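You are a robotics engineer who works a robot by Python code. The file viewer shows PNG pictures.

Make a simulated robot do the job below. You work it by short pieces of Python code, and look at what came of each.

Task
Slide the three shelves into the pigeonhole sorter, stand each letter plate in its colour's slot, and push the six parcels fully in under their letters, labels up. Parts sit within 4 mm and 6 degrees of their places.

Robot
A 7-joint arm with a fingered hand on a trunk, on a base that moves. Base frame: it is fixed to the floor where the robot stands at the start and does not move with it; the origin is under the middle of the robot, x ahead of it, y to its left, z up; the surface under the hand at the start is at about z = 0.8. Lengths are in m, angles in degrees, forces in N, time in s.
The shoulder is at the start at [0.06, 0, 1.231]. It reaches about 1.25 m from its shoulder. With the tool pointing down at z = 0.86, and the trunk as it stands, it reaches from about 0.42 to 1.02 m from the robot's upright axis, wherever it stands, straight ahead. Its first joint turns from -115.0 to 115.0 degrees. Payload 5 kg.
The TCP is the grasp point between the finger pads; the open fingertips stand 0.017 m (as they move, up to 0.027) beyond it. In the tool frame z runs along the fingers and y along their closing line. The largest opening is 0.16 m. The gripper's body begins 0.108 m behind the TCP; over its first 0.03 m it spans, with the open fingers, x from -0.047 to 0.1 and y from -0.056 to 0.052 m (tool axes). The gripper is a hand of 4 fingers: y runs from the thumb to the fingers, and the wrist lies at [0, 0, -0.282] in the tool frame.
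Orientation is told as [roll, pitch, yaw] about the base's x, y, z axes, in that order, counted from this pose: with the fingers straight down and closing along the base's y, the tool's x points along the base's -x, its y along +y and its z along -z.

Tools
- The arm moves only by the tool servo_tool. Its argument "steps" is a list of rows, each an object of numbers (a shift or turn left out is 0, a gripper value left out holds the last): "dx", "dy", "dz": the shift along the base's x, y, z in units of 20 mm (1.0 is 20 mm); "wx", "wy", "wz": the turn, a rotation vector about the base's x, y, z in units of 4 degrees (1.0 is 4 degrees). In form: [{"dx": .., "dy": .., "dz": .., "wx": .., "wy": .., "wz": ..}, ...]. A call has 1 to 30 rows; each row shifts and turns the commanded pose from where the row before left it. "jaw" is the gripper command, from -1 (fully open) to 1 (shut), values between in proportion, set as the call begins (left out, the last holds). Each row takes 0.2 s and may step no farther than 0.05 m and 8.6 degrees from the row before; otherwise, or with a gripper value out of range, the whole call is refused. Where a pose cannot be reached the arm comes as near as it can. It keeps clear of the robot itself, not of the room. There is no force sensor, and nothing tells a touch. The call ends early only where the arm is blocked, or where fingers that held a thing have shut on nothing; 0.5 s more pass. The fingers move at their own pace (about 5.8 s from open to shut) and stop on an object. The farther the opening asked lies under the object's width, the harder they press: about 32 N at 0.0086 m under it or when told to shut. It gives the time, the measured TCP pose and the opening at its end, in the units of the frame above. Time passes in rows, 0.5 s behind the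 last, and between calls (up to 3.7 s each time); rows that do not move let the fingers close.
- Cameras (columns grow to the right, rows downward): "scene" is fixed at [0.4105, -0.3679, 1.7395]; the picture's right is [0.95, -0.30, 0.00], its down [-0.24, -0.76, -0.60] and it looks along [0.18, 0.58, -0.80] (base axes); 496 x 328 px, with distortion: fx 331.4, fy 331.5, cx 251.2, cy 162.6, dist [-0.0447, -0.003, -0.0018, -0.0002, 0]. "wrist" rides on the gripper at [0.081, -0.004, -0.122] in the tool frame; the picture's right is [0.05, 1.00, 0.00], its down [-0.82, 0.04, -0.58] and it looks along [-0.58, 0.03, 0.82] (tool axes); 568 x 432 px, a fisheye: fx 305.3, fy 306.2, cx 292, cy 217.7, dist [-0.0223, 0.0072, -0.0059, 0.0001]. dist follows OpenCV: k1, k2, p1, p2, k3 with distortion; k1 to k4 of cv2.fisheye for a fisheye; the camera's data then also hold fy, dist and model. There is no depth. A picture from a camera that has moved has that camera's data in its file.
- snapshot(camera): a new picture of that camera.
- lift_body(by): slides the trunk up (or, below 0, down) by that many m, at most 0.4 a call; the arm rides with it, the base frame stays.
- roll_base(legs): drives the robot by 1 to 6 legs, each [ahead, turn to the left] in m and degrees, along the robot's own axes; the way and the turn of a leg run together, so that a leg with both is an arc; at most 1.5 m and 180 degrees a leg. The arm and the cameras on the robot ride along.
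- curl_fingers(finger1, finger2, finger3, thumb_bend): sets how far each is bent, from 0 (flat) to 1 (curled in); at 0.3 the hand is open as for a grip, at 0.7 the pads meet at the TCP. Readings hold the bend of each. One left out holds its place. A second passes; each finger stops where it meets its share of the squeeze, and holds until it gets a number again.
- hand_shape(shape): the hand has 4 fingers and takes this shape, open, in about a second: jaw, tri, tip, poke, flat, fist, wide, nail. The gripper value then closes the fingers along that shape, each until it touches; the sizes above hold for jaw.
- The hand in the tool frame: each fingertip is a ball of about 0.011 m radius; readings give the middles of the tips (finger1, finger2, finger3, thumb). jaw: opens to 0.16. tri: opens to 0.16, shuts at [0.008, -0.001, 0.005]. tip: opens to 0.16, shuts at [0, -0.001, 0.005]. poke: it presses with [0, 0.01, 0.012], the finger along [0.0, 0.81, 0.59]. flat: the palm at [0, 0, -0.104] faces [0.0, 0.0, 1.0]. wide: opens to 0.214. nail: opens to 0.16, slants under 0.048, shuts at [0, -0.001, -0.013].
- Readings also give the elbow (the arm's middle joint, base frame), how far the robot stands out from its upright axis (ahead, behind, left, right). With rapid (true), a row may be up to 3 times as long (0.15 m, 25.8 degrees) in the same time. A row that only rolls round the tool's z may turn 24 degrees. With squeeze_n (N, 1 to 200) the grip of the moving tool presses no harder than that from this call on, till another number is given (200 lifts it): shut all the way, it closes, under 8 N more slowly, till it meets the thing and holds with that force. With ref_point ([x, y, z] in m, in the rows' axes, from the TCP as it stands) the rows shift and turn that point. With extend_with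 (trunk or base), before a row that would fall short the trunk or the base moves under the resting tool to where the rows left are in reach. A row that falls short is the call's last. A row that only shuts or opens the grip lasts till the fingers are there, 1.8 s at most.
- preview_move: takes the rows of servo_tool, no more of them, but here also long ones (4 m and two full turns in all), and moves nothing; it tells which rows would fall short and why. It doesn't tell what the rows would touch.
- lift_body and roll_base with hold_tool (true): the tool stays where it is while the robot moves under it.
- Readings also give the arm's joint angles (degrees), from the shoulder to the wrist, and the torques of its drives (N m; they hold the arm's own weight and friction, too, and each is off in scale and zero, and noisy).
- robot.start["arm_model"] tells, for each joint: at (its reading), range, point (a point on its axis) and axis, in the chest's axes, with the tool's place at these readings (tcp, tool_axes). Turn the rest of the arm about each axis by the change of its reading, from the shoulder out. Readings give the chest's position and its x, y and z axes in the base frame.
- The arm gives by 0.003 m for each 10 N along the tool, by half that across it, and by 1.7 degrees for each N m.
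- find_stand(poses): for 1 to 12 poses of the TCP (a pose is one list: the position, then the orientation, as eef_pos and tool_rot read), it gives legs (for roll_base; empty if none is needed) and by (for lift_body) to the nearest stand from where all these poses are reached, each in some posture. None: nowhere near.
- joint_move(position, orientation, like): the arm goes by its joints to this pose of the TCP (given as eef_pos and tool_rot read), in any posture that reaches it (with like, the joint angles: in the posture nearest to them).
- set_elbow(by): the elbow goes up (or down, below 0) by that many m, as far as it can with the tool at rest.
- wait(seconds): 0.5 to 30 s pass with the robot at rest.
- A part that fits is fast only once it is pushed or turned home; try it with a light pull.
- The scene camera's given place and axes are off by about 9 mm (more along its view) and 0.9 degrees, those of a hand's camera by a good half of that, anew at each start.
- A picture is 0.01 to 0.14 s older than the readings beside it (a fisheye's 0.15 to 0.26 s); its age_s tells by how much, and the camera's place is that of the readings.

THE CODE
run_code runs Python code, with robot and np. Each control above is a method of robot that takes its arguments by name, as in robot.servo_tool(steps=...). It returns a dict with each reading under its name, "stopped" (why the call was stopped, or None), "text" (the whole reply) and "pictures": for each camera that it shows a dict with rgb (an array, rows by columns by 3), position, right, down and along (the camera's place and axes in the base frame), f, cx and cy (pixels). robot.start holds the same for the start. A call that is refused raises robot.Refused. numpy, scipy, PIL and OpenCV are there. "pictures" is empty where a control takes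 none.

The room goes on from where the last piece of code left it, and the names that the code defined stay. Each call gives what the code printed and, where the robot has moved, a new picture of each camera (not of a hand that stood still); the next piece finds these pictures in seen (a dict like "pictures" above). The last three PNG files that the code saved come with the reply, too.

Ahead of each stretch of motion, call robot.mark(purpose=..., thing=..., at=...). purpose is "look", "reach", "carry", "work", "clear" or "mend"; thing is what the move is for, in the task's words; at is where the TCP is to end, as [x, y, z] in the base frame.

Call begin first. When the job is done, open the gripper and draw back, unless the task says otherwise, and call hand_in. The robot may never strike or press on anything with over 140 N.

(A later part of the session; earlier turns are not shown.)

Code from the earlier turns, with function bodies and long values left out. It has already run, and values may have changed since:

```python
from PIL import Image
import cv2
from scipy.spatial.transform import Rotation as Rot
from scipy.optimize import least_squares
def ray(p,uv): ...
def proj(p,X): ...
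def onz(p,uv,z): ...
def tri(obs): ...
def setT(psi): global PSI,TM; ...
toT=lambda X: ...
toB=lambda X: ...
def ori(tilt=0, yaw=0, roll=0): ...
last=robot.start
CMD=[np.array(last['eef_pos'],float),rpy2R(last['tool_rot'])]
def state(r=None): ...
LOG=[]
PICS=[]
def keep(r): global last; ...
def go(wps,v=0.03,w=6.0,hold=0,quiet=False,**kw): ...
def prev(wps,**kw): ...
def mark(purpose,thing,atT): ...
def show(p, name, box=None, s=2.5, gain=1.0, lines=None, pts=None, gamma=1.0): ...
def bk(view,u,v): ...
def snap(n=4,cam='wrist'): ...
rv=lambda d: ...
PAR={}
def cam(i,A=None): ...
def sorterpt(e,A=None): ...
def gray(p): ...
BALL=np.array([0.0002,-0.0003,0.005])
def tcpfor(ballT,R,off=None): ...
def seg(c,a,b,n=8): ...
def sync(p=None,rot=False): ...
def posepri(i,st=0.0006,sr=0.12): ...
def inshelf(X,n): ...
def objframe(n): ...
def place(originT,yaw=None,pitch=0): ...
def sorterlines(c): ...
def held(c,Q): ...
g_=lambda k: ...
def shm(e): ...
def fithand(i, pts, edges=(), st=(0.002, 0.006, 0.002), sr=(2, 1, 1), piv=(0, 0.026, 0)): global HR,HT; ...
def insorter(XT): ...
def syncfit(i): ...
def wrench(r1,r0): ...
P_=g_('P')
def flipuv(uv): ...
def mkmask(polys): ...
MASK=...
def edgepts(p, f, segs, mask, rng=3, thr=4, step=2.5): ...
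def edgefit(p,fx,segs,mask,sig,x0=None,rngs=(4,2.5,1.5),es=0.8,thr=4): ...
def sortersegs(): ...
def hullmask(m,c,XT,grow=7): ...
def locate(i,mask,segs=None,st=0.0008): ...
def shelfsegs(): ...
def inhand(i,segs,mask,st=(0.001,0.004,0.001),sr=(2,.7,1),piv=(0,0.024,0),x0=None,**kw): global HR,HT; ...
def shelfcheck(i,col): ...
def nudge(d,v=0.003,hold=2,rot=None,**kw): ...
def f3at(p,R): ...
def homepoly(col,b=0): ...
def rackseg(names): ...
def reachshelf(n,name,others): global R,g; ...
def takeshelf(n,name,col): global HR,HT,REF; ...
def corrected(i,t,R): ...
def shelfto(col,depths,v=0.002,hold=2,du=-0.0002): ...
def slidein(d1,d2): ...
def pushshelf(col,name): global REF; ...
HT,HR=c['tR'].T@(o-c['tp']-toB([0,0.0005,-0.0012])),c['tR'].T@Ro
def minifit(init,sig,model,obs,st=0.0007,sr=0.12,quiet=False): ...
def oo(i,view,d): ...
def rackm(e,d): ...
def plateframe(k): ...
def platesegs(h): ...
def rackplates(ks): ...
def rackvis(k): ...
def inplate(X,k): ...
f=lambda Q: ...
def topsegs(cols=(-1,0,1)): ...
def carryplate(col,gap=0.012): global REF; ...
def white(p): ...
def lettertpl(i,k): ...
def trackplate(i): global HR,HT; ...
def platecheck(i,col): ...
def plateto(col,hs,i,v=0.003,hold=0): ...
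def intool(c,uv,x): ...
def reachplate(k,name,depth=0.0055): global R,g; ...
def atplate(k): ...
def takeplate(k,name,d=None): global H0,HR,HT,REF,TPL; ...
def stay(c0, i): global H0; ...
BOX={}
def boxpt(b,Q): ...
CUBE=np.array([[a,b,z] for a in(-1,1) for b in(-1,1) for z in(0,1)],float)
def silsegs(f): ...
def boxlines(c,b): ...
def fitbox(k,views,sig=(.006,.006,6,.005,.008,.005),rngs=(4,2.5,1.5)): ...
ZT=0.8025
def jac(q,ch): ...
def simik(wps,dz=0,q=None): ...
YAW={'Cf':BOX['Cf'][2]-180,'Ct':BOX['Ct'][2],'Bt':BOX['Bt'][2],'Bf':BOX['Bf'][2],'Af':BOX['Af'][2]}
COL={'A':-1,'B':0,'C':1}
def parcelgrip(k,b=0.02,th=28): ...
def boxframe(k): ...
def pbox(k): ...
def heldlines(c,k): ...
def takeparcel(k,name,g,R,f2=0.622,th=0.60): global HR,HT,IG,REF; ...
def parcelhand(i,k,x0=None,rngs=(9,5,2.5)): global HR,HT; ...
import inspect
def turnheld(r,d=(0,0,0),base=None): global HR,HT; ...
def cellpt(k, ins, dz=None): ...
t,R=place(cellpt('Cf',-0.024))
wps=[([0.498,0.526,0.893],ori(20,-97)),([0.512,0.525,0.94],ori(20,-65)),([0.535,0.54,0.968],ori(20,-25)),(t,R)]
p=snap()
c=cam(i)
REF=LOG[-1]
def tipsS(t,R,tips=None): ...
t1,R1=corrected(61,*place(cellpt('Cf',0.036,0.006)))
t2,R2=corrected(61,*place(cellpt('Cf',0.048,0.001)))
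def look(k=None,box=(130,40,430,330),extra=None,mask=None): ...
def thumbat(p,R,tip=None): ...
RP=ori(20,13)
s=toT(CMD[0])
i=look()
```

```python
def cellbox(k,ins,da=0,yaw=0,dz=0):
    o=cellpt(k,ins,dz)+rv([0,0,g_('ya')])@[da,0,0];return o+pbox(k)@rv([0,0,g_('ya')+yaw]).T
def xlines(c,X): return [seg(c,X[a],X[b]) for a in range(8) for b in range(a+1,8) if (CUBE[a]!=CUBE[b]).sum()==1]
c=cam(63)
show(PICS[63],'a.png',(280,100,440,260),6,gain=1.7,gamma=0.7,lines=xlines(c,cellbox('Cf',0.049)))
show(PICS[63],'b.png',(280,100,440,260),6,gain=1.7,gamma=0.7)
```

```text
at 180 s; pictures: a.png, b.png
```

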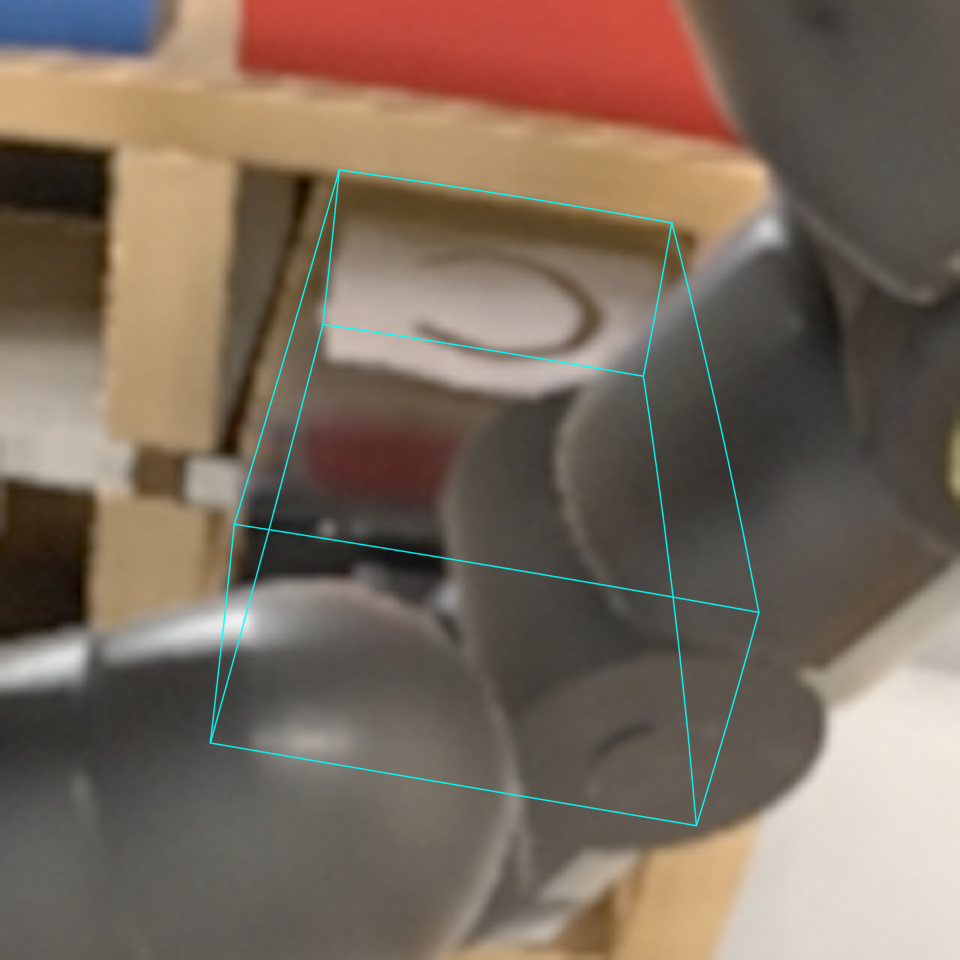

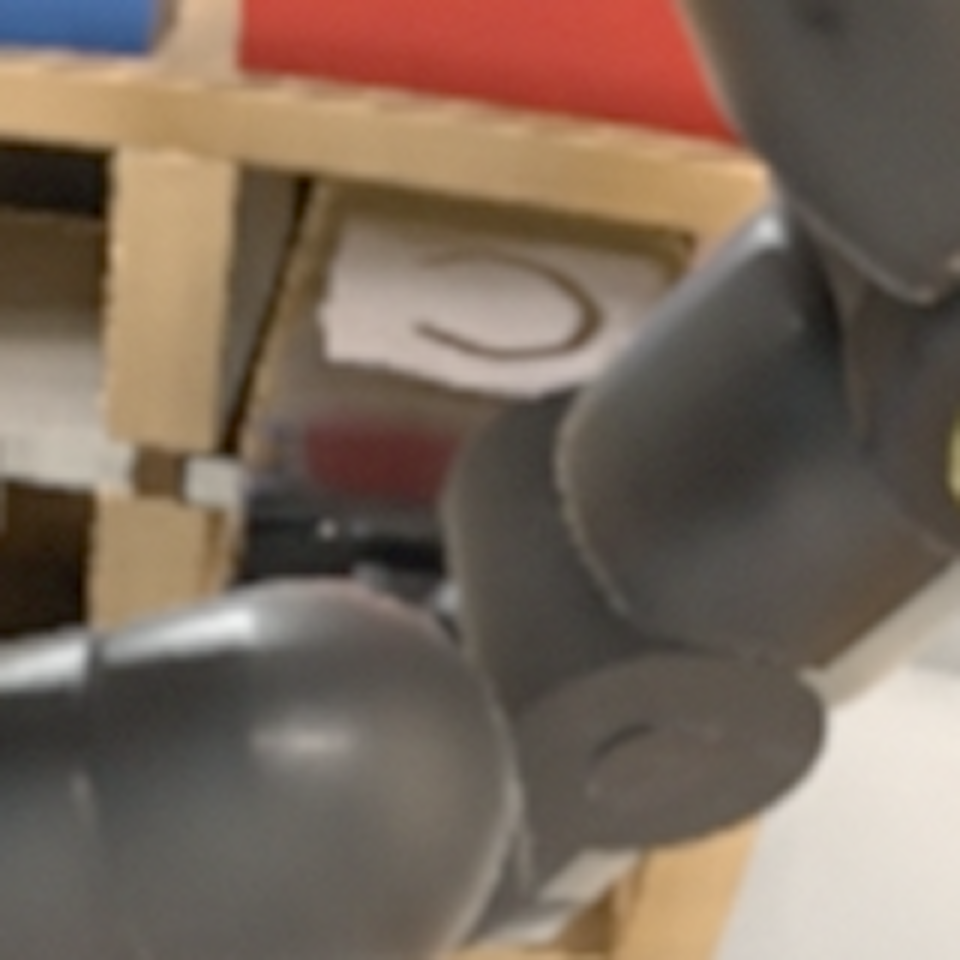

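```python
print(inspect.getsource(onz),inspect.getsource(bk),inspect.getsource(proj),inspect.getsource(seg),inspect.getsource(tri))
def ortho(i,oT,Ro,w=0.07,l=0.13,s=5000,gain=1.5):
    c=cam(i);xs=(np.arange(int(w*s))+.5)/s-w/2;ys=l/2-(np.arange(int(l*s))+.5)/s
    X,Y=np.meshgrid(xs,ys);Q=np.array(oT)+np.c_[X.ravel(),Y.ravel(),0*X.ravel()]@Ro.T
    uv=proj(c,toB(Q)).reshape(X.shape+(2,)).astype(np.float32)
    im=cv2.remap(PICS[i]['rgb'].astype(np.float32),uv[...,0],uv[...,1],cv2.INTER_CUBIC)
    return np.clip(255*(np.clip(im,0,255)/255)**0.7*gain,0,255).astype(np.uint8)
def grid(im,w=0.07,l=0.13,s=5000,xs=(-.023,0,.023),ys=(-.053,0,.053)):
    im=im.copy()
    for x in xs: im[::4,int((x+w/2)*s)]=(0,255,255)
    for y in ys: im[int((l/2-y)*s),::4]=(0,255,255)
    return im
B=BOX['Cf']
a=ortho(58,[B[0],B[1],ZT+B[5]],rv([0,0,YAW['Cf']]),gain=1.2)
b=ortho(63,cellpt('Cf',0.049,0.024),rv([0,0,g_('ya')]))
pv=sorterpt((P_,-0.015,0.9475));Rp=rv([0,0,g_('ya')])@rv([13,0,0])
d=ortho(63,pv+Rp@[0,0.049+0.015-0.054,0.024],Rp)
Image.fromarray(np.hstack([grid(x) for x in (a,b,d)])).save('a.png')
```

```text
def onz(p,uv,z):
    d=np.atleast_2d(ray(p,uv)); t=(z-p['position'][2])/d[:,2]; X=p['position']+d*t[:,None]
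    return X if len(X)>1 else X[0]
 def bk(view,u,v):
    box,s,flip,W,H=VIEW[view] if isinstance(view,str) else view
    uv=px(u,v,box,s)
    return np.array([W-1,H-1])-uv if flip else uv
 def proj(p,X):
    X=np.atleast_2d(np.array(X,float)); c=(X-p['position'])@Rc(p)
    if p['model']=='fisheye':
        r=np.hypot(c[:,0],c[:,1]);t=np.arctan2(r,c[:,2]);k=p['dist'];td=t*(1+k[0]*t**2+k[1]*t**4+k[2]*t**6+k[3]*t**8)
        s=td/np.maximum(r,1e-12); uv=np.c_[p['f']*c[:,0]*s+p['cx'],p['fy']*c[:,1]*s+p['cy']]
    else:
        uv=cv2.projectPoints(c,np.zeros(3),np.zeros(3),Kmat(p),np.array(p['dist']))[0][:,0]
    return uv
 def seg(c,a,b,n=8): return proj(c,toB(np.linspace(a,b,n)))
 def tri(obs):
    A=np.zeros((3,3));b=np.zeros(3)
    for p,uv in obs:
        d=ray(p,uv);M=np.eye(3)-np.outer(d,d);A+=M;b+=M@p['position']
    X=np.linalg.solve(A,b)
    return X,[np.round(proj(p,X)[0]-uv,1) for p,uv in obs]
at 180 s; pictures: a.png
```

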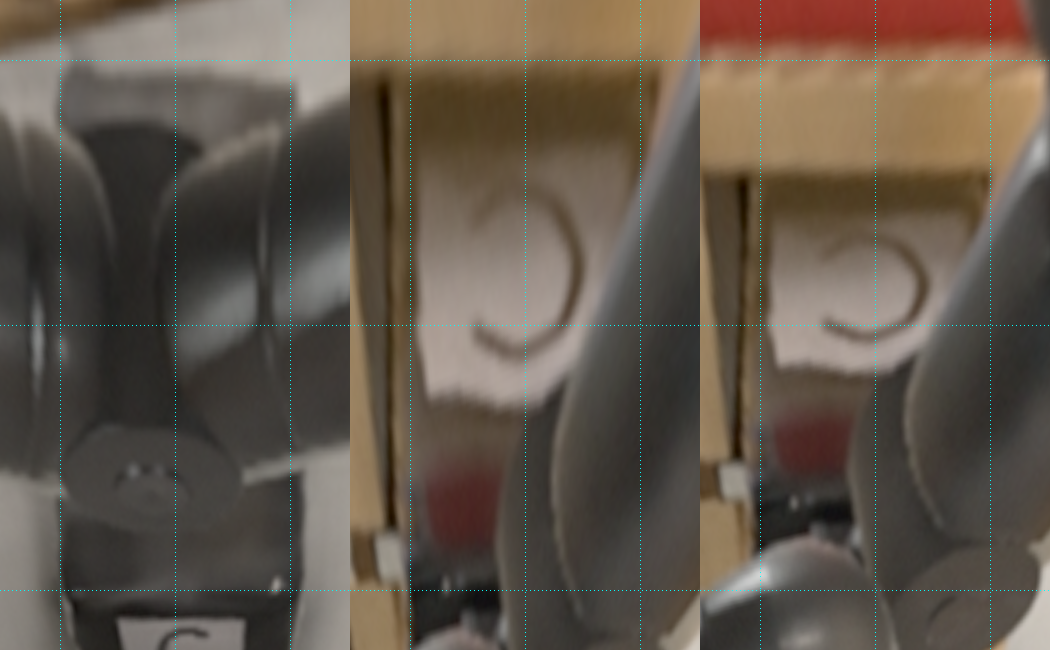

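```python
ims=[ortho(j,[B[0],B[1],ZT+B[5]],rv([0,0,YAW['Cf']]),gain=1.2) for j in (57,59)]
good=[]
for j in range(len(PICS)-6):
    if PICS[j]['cam']!='wrist': continue
    c=cam(j);uv=proj(c,toB([B[0],B[1],ZT+B[5]]))[0]
    if 60<uv[0]<500 and 30<uv[1]<400: good.append((j,uv.round(),round(np.linalg.norm(c['position']-toB([B[0],B[1],ZT])),3)))
print(good)
c=cam(62);ims.append(ortho(62,held(c,[0,0,0.024])[0],TM.T@c['tR']@HR))
Rp=rv([0,0,g_('ya')])@rv([6,0,0])
ims.append(ortho(63,pv+Rp@[0,0.049+0.015-0.054,0.024],Rp))
Image.fromarray(np.hstack([grid(x) for x in ims])).save('a.png')
p=snap(6,'scene');c=cam(len(PICS)-1)
show(p,'b.png',(250,100,380,200),8,gain=1.5,gamma=0.7,lines=xlines(c,cellbox('Cf',0.049)))
```

```text
[(0, array([128., 210.]), np.float64(0.753)), (1, array([134.,  35.]), np.float64(0.433)), (5, array([410., 263.]), np.float64(0.379)), (6, array([410., 265.]), np.float64(0.38)), (7, array([411., 265.]), np.float64(0.38)), (8, array([432., 283.]), np.float64(0.347)), (9, array([433., 302.]), np.float64(0.338)), (10, array([434., 302.]), np.float64(0.338)), (11, array([429., 271.]), np.float64(0.35)), (16, array([431., 276.]), np.float64(0.335)), (17, array([437., 299.]), np.float64(0.325)), (18, array([435., 308.]), np.float64(0.339)), (19, array([431., 282.]), np.float64(0.35))]
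pic 64 scene t None sd 0.69
at 180 s; pictures: a.png, b.png
```

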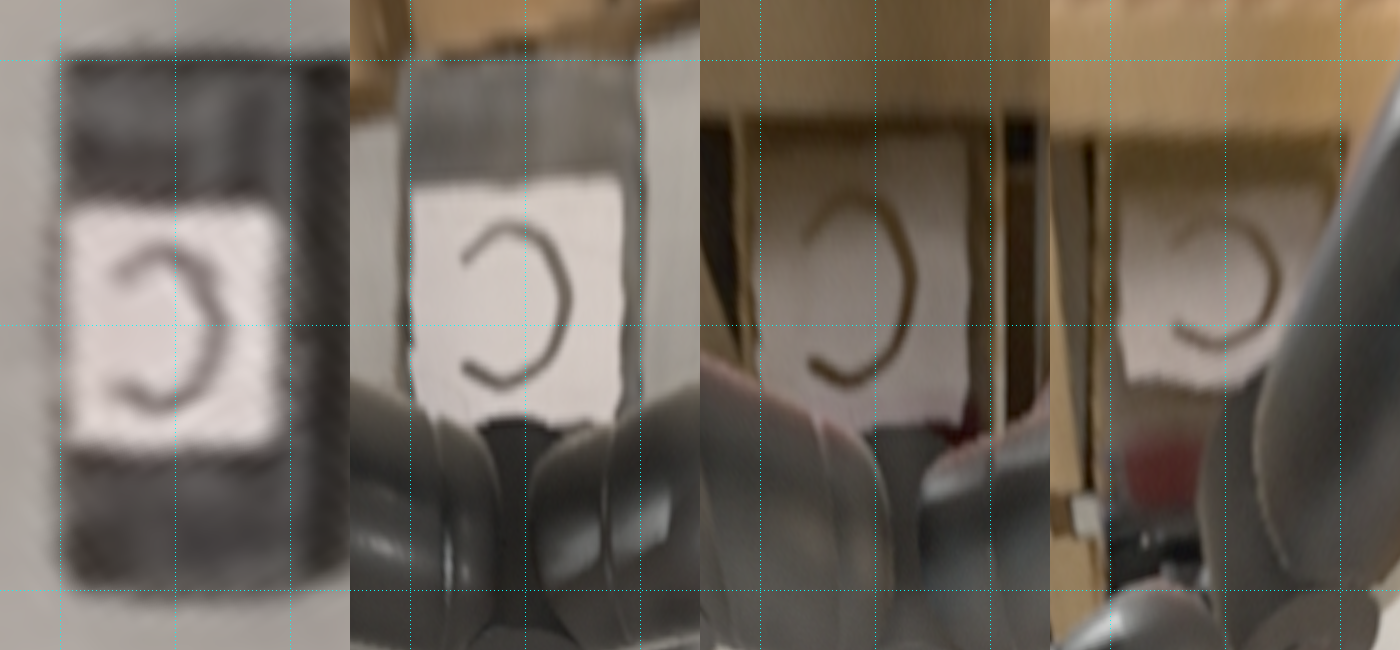

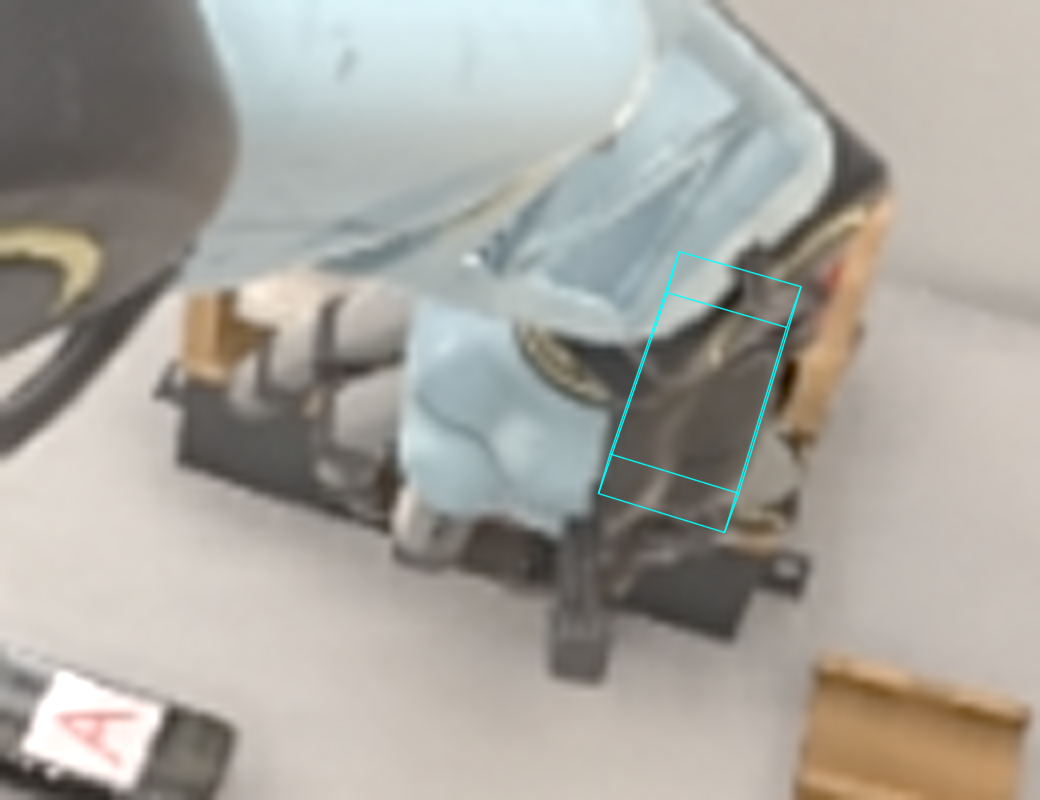

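```python
mark('work','flat parcel C',thumbat((P_,-0.033,0.961),RP))
REF=LOG[-1]
t1,R1=corrected(63,thumbat((P_+0.0003,-0.0335,0.9615),RP),RP)
go([(t1,RP)],v=0.007,hold=2);print(wrench(LOG[-1],REF))
i=look(box=(230,60,480,300))
c=cam(i)
Image.fromarray(grid(ortho(i,cellpt('Cf',0.085,0.027),rv([0,0,g_('ya')])))).save('c.png')
```

```text
t 182.5 stop None T [0.5006 0.6225 0.9632] err [ 0.5833 -7.4701 -0.4529] rerr [-1.    0.36 -1.5 ] w 0.0461 bend [0.95, 0.49, 0.2, 0.51]
  tips [[0.0302, -0.0244, -0.0422], [0.0004, 0.0531, 0.0076], [-0.0297, 0.103, 0.0009], [0.0001, -0.0502, 0.0042]] q [19.8, 49.3, 37.0, 99.5, -22.8, 29.1, -128.6] tau [-6.04, -42.35, 18.67, -18.31, 0.59, -4.87, -0.82]
[ 3.1 17.5  2.9]
pic 65 wrist t None sd 1.62
locate 65 n 433 mad 0.18 d [0.8 0.6 0.5] [-0.14 -0.08  0.27] err [ 1.5 -6.9  0. ]
[[ 67.7 -88.1 993.6]
 [-17.2 -59.7 956.8]
 [-71.2 -43.6 973.3]
 [ 84.3 -40.4 959.3]]
at 183 s; pictures: scene, wrist, a.png, b.png, c.png
```

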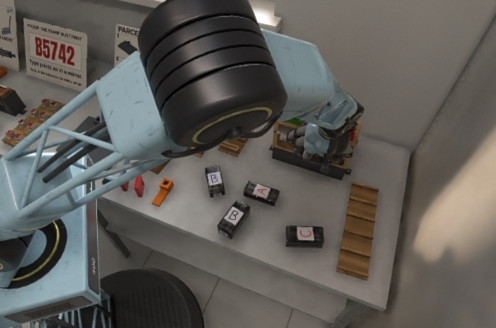

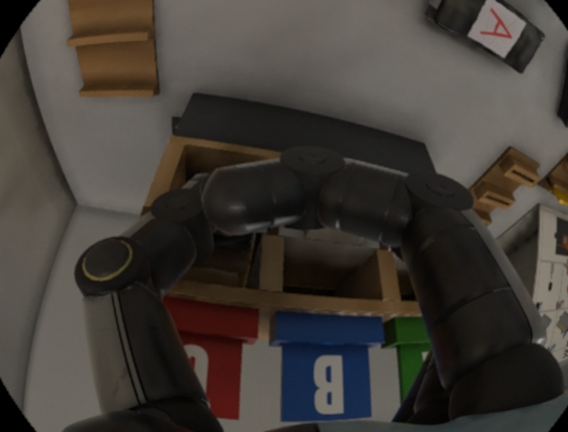

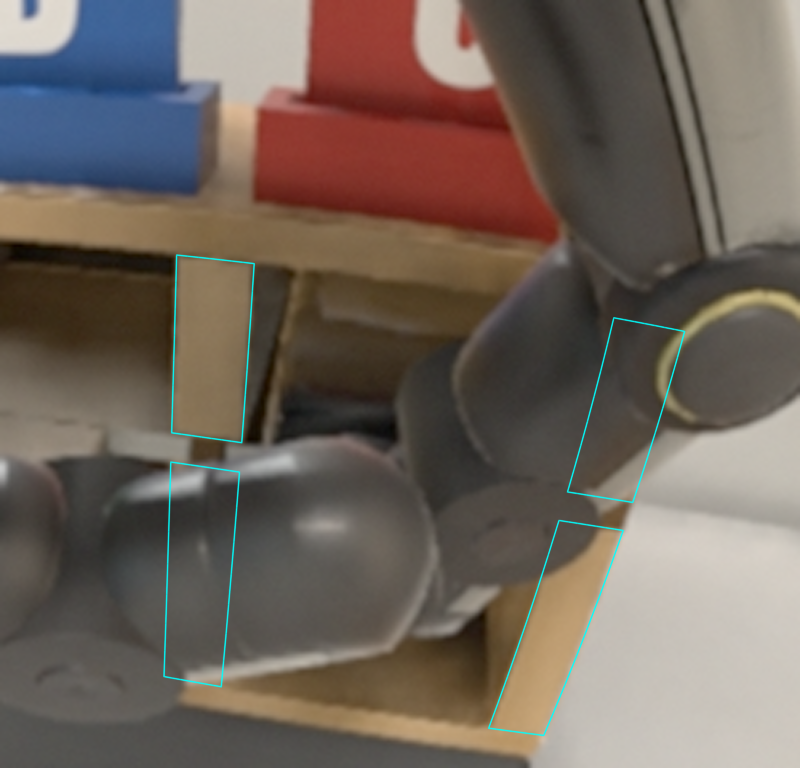

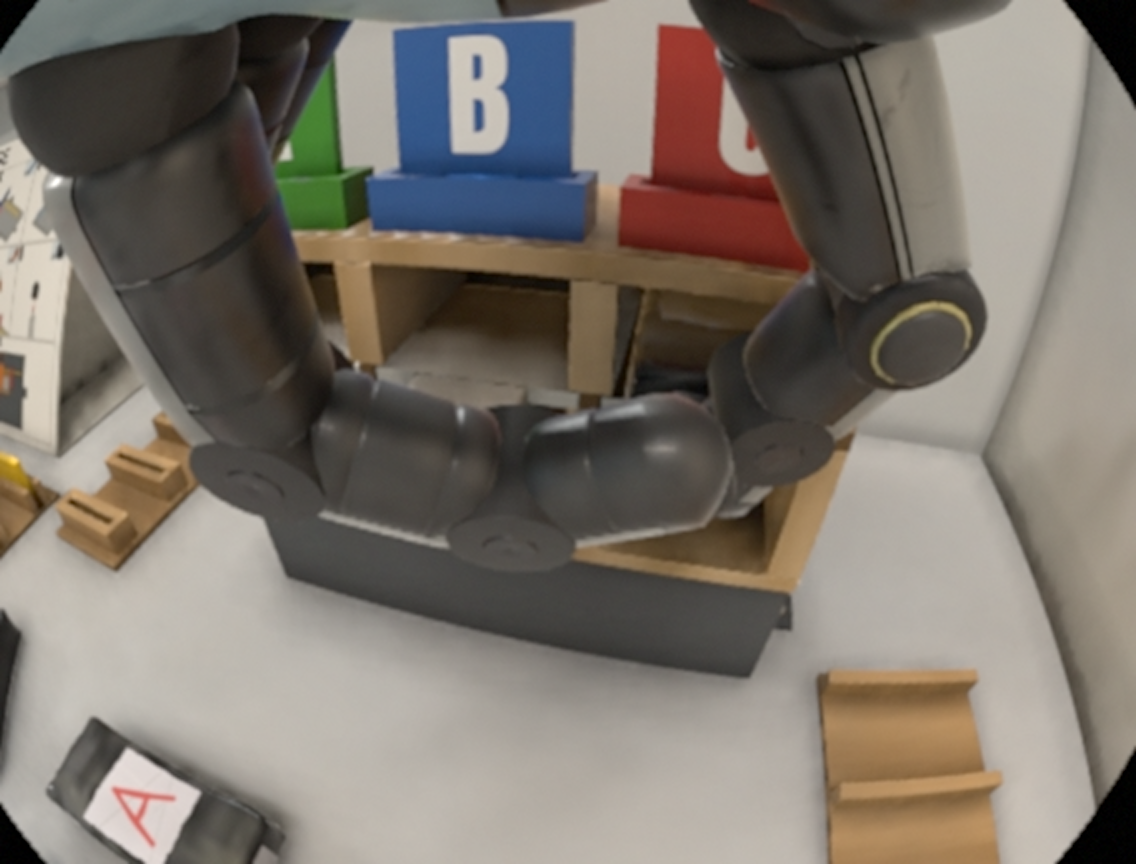

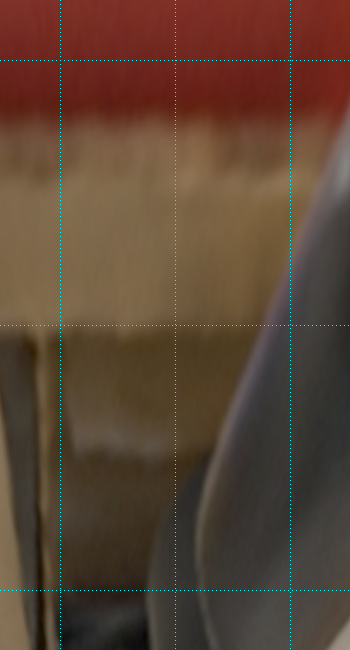

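```python
g,R=parcelgrip('Ct',0.014,20);print(g,BALL)
mark('clear','flat parcel C',sorterpt((P_-0.012,-0.10,0.955)))
s=toT(CMD[0])
go([(s+[0,-0.02,0],RP),(sorterpt((P_-0.012,-0.10,0.955)),ori(20,0))],v=0.02,quiet=True)
mark('reach','tall parcel C',g)
keep(robot.curl_fingers(finger2=0.52,finger3=0.03,thumb_bend=0.52));state()
i=look(box=(200,80,400,240),extra=lambda c:xlines(c,cellbox('Cf',0.085)))
c=cam(i)
show(PICS[i],'a.png',(220,110,360,220),7,gain=1.7,gamma=0.7,lines=xlines(c,cellbox('Cf',0.085))+sorterlines(c))
show(PICS[i],'c.png',(220,110,360,220),7,gain=1.7,gamma=0.7)
```

```text
[0.5    0.4068 0.8343] [ 0.0002 -0.0003  0.005 ]
t 184.9 stop None T [0.5339 0.5758 0.9553] err [-0.9724  1.076   0.3   ] rerr [-0.2   0.47  0.07] w 0.0448 bend [0.95, 0.52, 0.03, 0.52]
  tips [[0.0302, -0.0244, -0.0422], [0.0005, 0.047, 0.0071], [-0.0292, 0.1228, -0.0125], [0.0, -0.0483, 0.0042]] q [22.4, 46.7, 33.3, 104.2, -21.1, 22.8, -122.4] tau [2.24, -38.23, 8.68, -10.48, 0.26, -0.25, 0.09]
pic 66 wrist t None sd 2.12
locate 66 n 355 mad 0.18 d [ 0.1 -0.5 -0.7] [ 0.05 -0.15  0.04] err [-0.4 -0.1 -0.7]
[[  92.3 -142.9  983.6]
 [  20.9  -97.9  947.8]
 [ -54.5  -76.2  976.9]
 [ 116.2  -98.9  950. ]]
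at 185 s; pictures: scene, wrist, b.png, a.png, c.png
```

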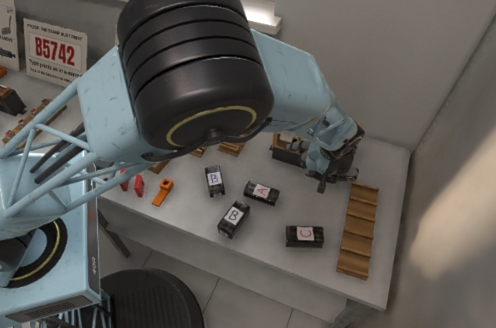

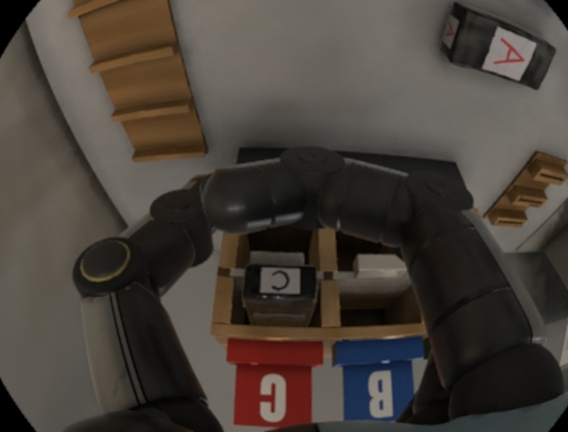

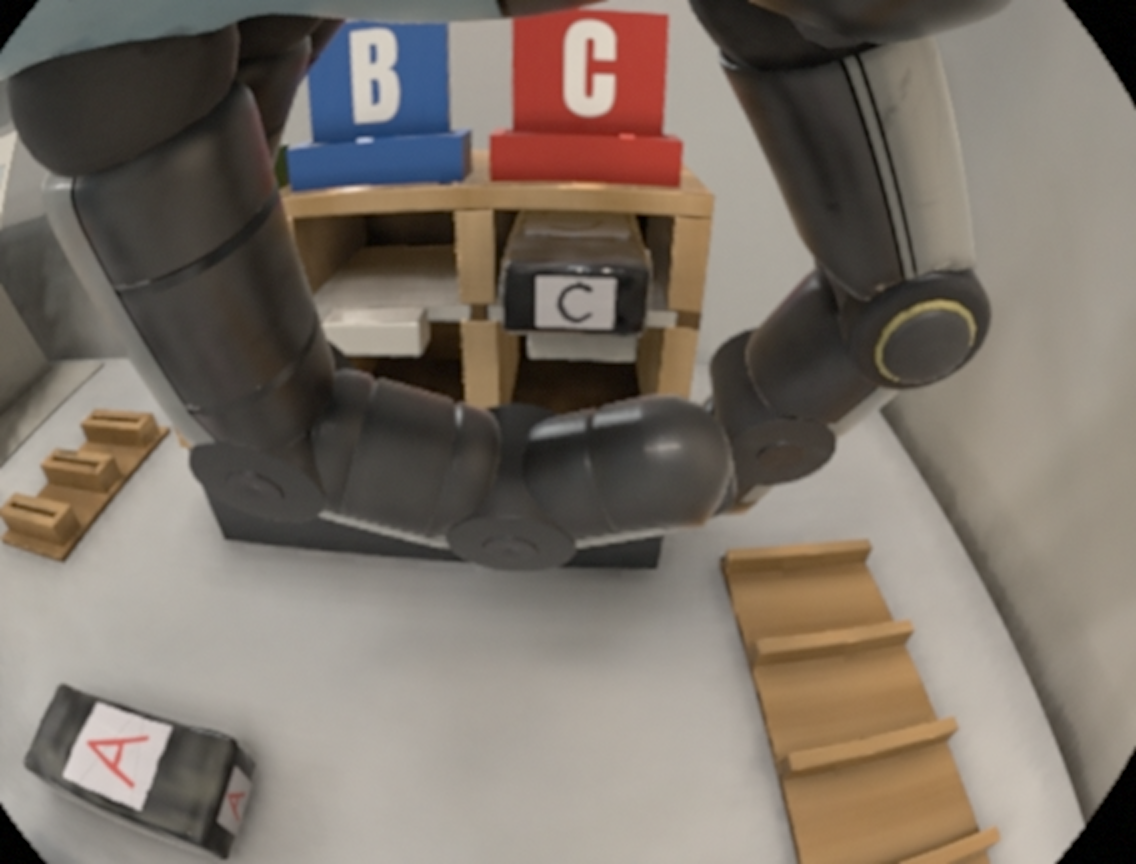

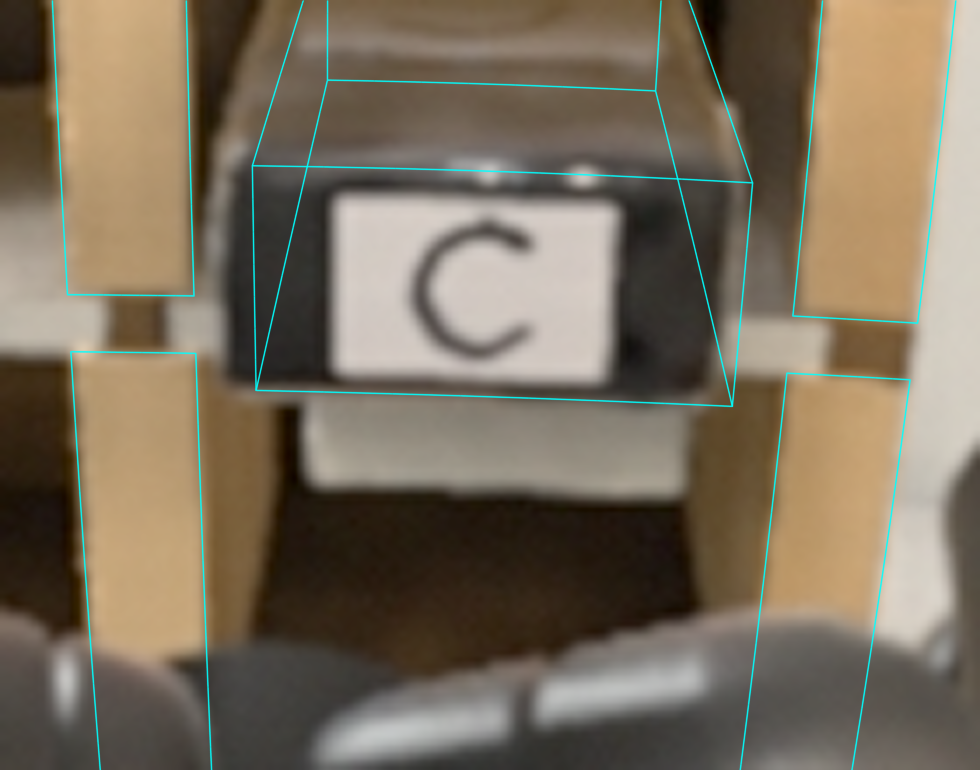

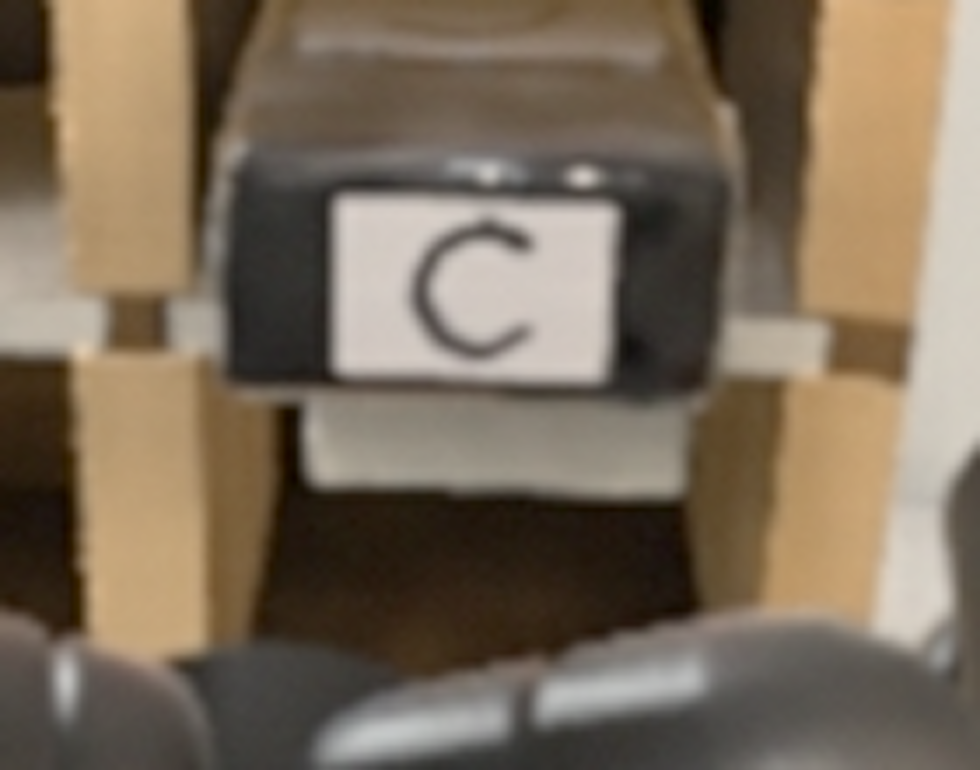

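```python
for th in (20,28):
    g,R=parcelgrip('Ct',0.012,th)
    simik([('pre',g+[0,0,0.05],R),('grip',g,R),('in',sorterpt((P_,-0.034,0.912)),ori(th,0.4))],0)
    g,R=parcelgrip('Bt',0.012,th)
    simik([('pre',g+[0,0,0.05],R),('grip',g,R),('in',sorterpt((0,-0.034,0.912)),ori(th,0.4))],0)
c=cam(66)
def intool(c,uv,x):
    o=c['tR'].T@(c['position']-c['tp']);d=c['tR'].T@ray(c,uv);return o+d*(x-o[0])/d[0]
for u,v in ((778,452),(835,445),(916,330),(990,325)): print(intool(c,bk('b.png',u,v),0.013))
```

```text
   pre [-12.  40. -11. 128.  10.  -6. -76.]
   grip [-11.  46.  -9. 127.  10. -11. -75.]
   in [  16.   54.   31.   95.  -25.   24. -118.]
   pre [  11.   37.   13.  149.  -16.  -20. -116.]
   grip [   8.   45.   10.  147.  -15.  -26. -119.]
   in [   9.   49.   25.  104.  -18.   16. -118.]
   pre [-13.  41. -10. 132.  18. -19. -82.]
   grip [-11.  47.  -8. 130.  17. -23. -80.]
   in [  25.   57.   40.   99.  -35.   17. -113.]
   pre [  21.   41.   18.  151.  -18.  -31. -122.]
   grip [  19.   49.   15.  149.  -17.  -36. -125.]
   in [  15.   50.   31.  108.  -19.    7. -120.]
[ 0.013  -0.0523 -0.0204]
[ 0.013  -0.0643 -0.0236]
[ 0.013  -0.067  -0.0579]
[ 0.013  -0.0823 -0.0615]
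at 185 s; pictures: none, as the robot has not moved
```

```python
g,R=parcelgrip('Ct',0.012,26)
mark('reach','tall parcel C',g)
wps=[([0.522,0.50,0.935],ori(22,-25)),(g+[-0.004,0.004,0.06],ori(26,-67)),(g+[-0.003,-0.001,0.04],R)]
prev(wps);go(wps,hold=2)
p=snap();i=len(PICS)-1;posepri(i);c=cam(i)
show(p,'a.png',(130,120,400,390),3.5,gain=1.6,gamma=0.7,lines=boxlines(c,BOX['Ct']))
show(p,'b.png',None,2,gain=1.4,gamma=0.75)
```

```text
every row is in reach
fingertips at the last pose, as now bent (base frame): [[0.589, -0.014, 0.899], [0.658, 0.037, 0.868], [0.7, 0.103, 0.9], [0.625, -0.052, 0.87]]
t 188.2 stop None T [0.4942 0.4053 0.8738] err [-0.417   0.3012 -0.2816] rerr [0.23 0.41 0.03] w 0.0449 bend [0.95, 0.52, 0.03, 0.52]
  tips [[0.0302, -0.0244, -0.0422], [0.0005, 0.047, 0.0071], [-0.0299, 0.1234, -0.0137], [0.0, -0.0483, 0.0042]] q [-12.0, 41.5, -8.7, 131.4, 17.0, -16.7, -81.5] tau [1.96, -33.38, -1.17, -5.89, 0.2, -0.44, 0.11]
pic 67 wrist t None sd 2.02
at 188 s; pictures: scene, wrist, a.png, b.png
```

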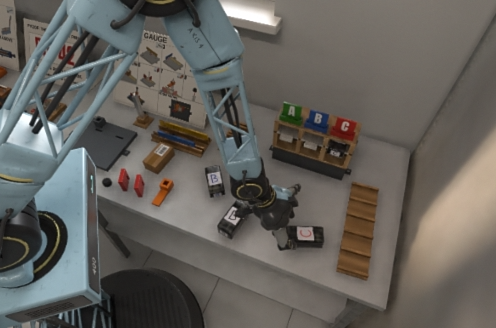

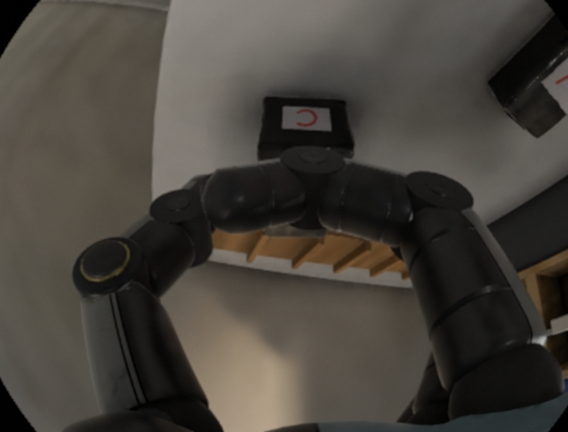

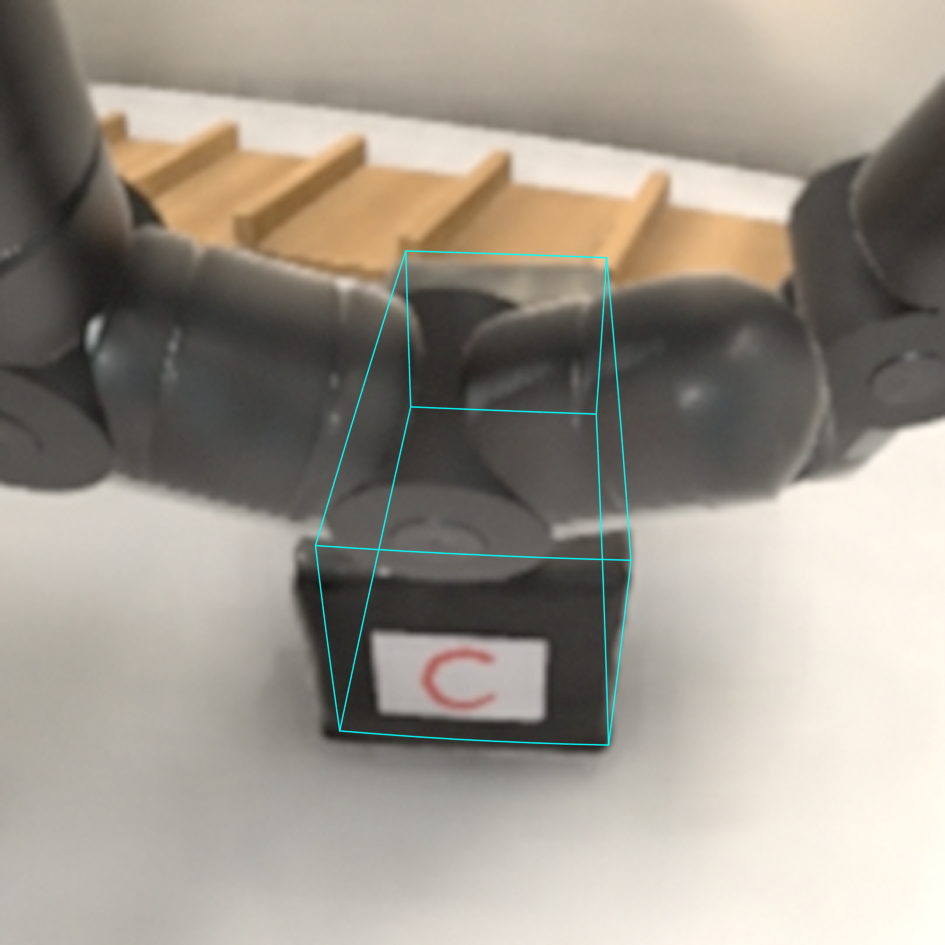

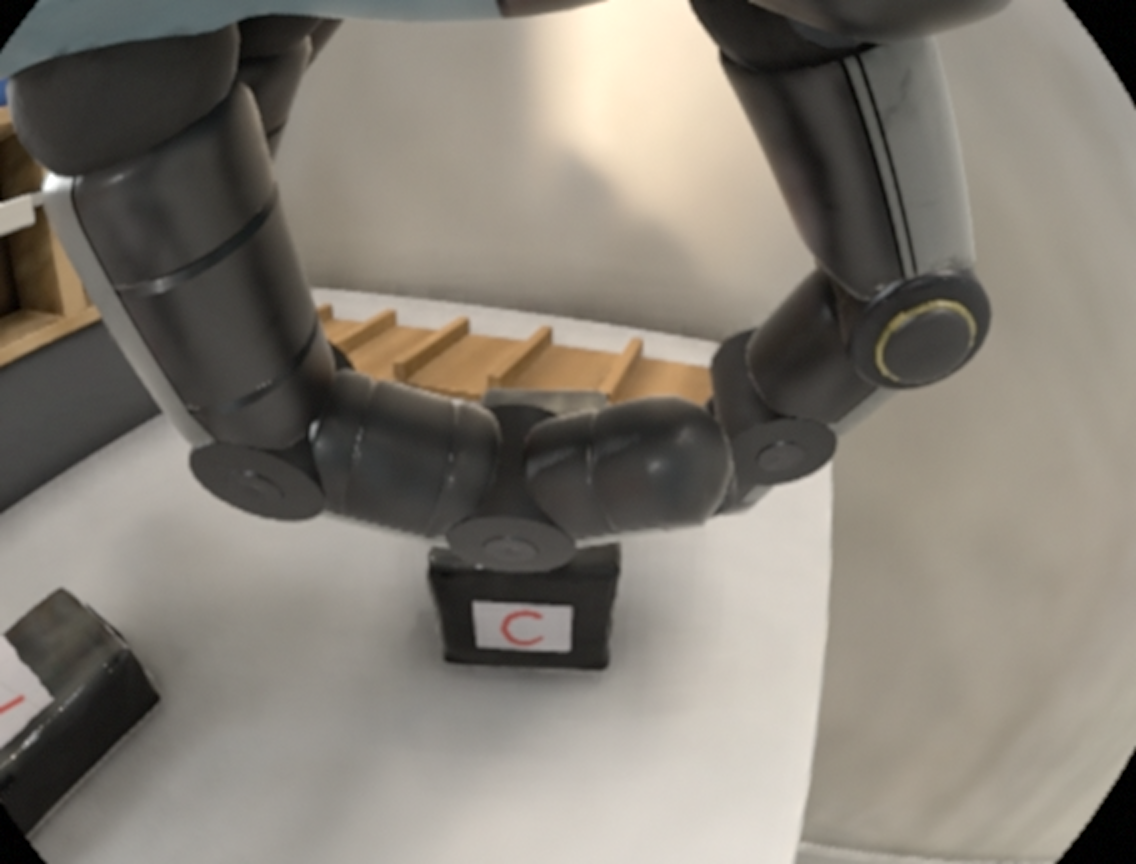

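```python
def ptfit(k,i,view,obs,sig=(.004,.004,2,.002,.002,.003),x0=None):
    c=cam(i);B0=np.array(x0 if x0 is not None else BOX[k],float);B0[2]=YAW[k];sig=np.array(sig)
    def rr(y):
        B=B0+y*sig;Ro=rv([0,0,B[2]]);r=[]
        for q,off,uv in obs:
            X=np.array([B[0],B[1],ZT])+Ro@(np.array(q)*[B[3]/2,B[4]/2,B[5]]+off);r+=list((proj(c,toB(X))[0]-bk(view,*uv))/0.6)
        return np.r_[r,y]
    o=least_squares(rr,np.zeros(6));print((o.fun[:-6]*.6).round(1));return B0+o.x*sig
Z3=np.zeros(3)
obs=[((0,-1,.5),Z3,(461,676)),((-1,-1,0),Z3,(322,741)),((1,-1,0),Z3,(608,755)),((-1,-1,1),Z3,(294,566)),((1,-1,1),Z3,(633,581)),((-1,1,1),Z3,(392,258)),((1,1,1),Z3,(609,265))]
Bn=ptfit('Ct',67,'a.png',obs,x0=np.r_[BOX['Ct'][:3],.05,.108,.045]);print(Bn,BOX['Ct'])
c=cam(67);Ro=rv([0,0,Bn[2]]);o=np.array([Bn[0],Bn[1],ZT])
for uv in ((371,631),(548,638),(545,722),(379,713)):
    oo=Ro.T@(toT(c['position'])-o);d=Ro.T@toT(ray(c,bk('a.png',*uv)));print(((oo+d*(-Bn[4]/2-oo[1])/d[1])*1000).round(1))
c=cam(57);uv=proj(c,toB(o))[0]
show(PICS[57],'b.png',(uv[0]-30,uv[1]-28,uv[0]+34,uv[1]+20),14,gain=1.4,gamma=0.7,lines=boxlines(c,Bn))
```

```text
[-0.4  1.2  0.4 -0.2 -0.5 -0.7  0.1  0.1  0.3 -0.4 -0.4 -0.   0.6 -0.1]
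[  0.5356   0.4213 -69.372    0.0495   0.1077   0.0408] [  0.5376   0.4207 -69.3602   0.0464   0.1053   0.0426]
[-14.  -53.9  28.4]
[ 13.1 -53.9  28.9]
[ 13.4 -53.9   9.1]
[-14.  -53.9   9. ]
at 188 s; pictures: b.png
```

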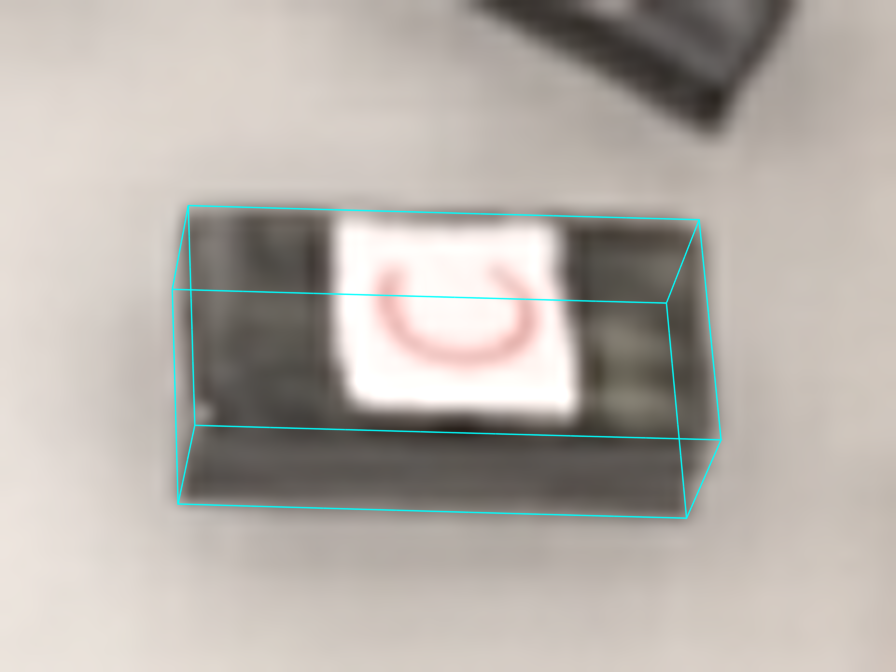

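```python
BOX['Ct']=Bn.copy();BOX['Cf'][3:]=[.05,.109,.025]
def parcelgrip(k,b=0.02,th=28):
    B=BOX[k];R=ori(th,YAW[k]);d=rv([0,0,YAW[k]])@[0,1,0]
    return tcpfor(np.array([B[0],B[1],ZT+(0.0195 if k[1]=='f' else 0.026)])-d*(B[4]/2-b),R),R
g,R=parcelgrip('Ct',0.013,26)
takeparcel('Ct','tall parcel C',g,R)
def hortho(i,k):
    posepri(i) if ('pt',i) not in PAR else None
    c=cam(i);return grid(ortho(i,held(c,[0,0,BOX[k][5]])[0],TM.T@c['tR']@HR,gain=1.2),xs=(-.025,0,.025))
Image.fromarray(np.hstack([hortho(IG,'Ct'),hortho(IG+1,'Ct')])).save('c.png')
```

```text
t 189.7 stop None T [0.4961 0.4059 0.8332] err [ 0.7436 -0.5333  0.1184] rerr [0.23 0.41 0.03] w 0.0449 bend [0.95, 0.52, 0.03, 0.52]
  tips [[0.0302, -0.0244, -0.0422], [0.0005, 0.047, 0.0071], [-0.0299, 0.1234, -0.0137], [0.0, -0.0483, 0.0042]] q [-10.6, 46.6, -7.2, 129.7, 15.7, -20.3, -80.0] tau [3.36, -34.79, -0.68, -4.24, 0.1, -0.52, 0.14]
t 191.0 stop None T [0.497  0.405  0.8345] err [ 1.6525 -1.468   1.4184] rerr [0.44 0.38 0.02] w 0.0405 bend [0.95, 0.54, 0.03, 0.61]
  tips [[0.0302, -0.0244, -0.0422], [0.0001, 0.042, 0.0091], [-0.0299, 0.1234, -0.0137], [0.0, -0.0302, 0.0044]] q [-10.4, 46.5, -7.1, 129.8, 15.6, -20.3, -79.9] tau [2.23, -33.65, 0.35, -3.8, 0.0, -0.33, 0.14]
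pic 68 wrist t None sd 4.18
t 192.8 stop None T [0.4972 0.4059 0.8718] err [ 1.8063 -0.559  -1.2816] rerr [0.2  0.5  0.03] w 0.0397 bend [0.95, 0.53, 0.03, 0.62]
  tips [[0.0302, -0.0244, -0.0422], [0.0006, 0.0422, 0.0093], [-0.0299, 0.1234, -0.0137], [-0.0003, -0.0274, 0.0045]] q [-12.2, 41.8, -9.1, 130.9, 16.0, -16.3, -80.5] tau [1.44, -33.91, -0.89, -6.03, 0.31, -0.73, 0.15]
pic 69 wrist t None sd 4.8
at 193 s; pictures: scene, wrist, a.png, b.png, c.png
```

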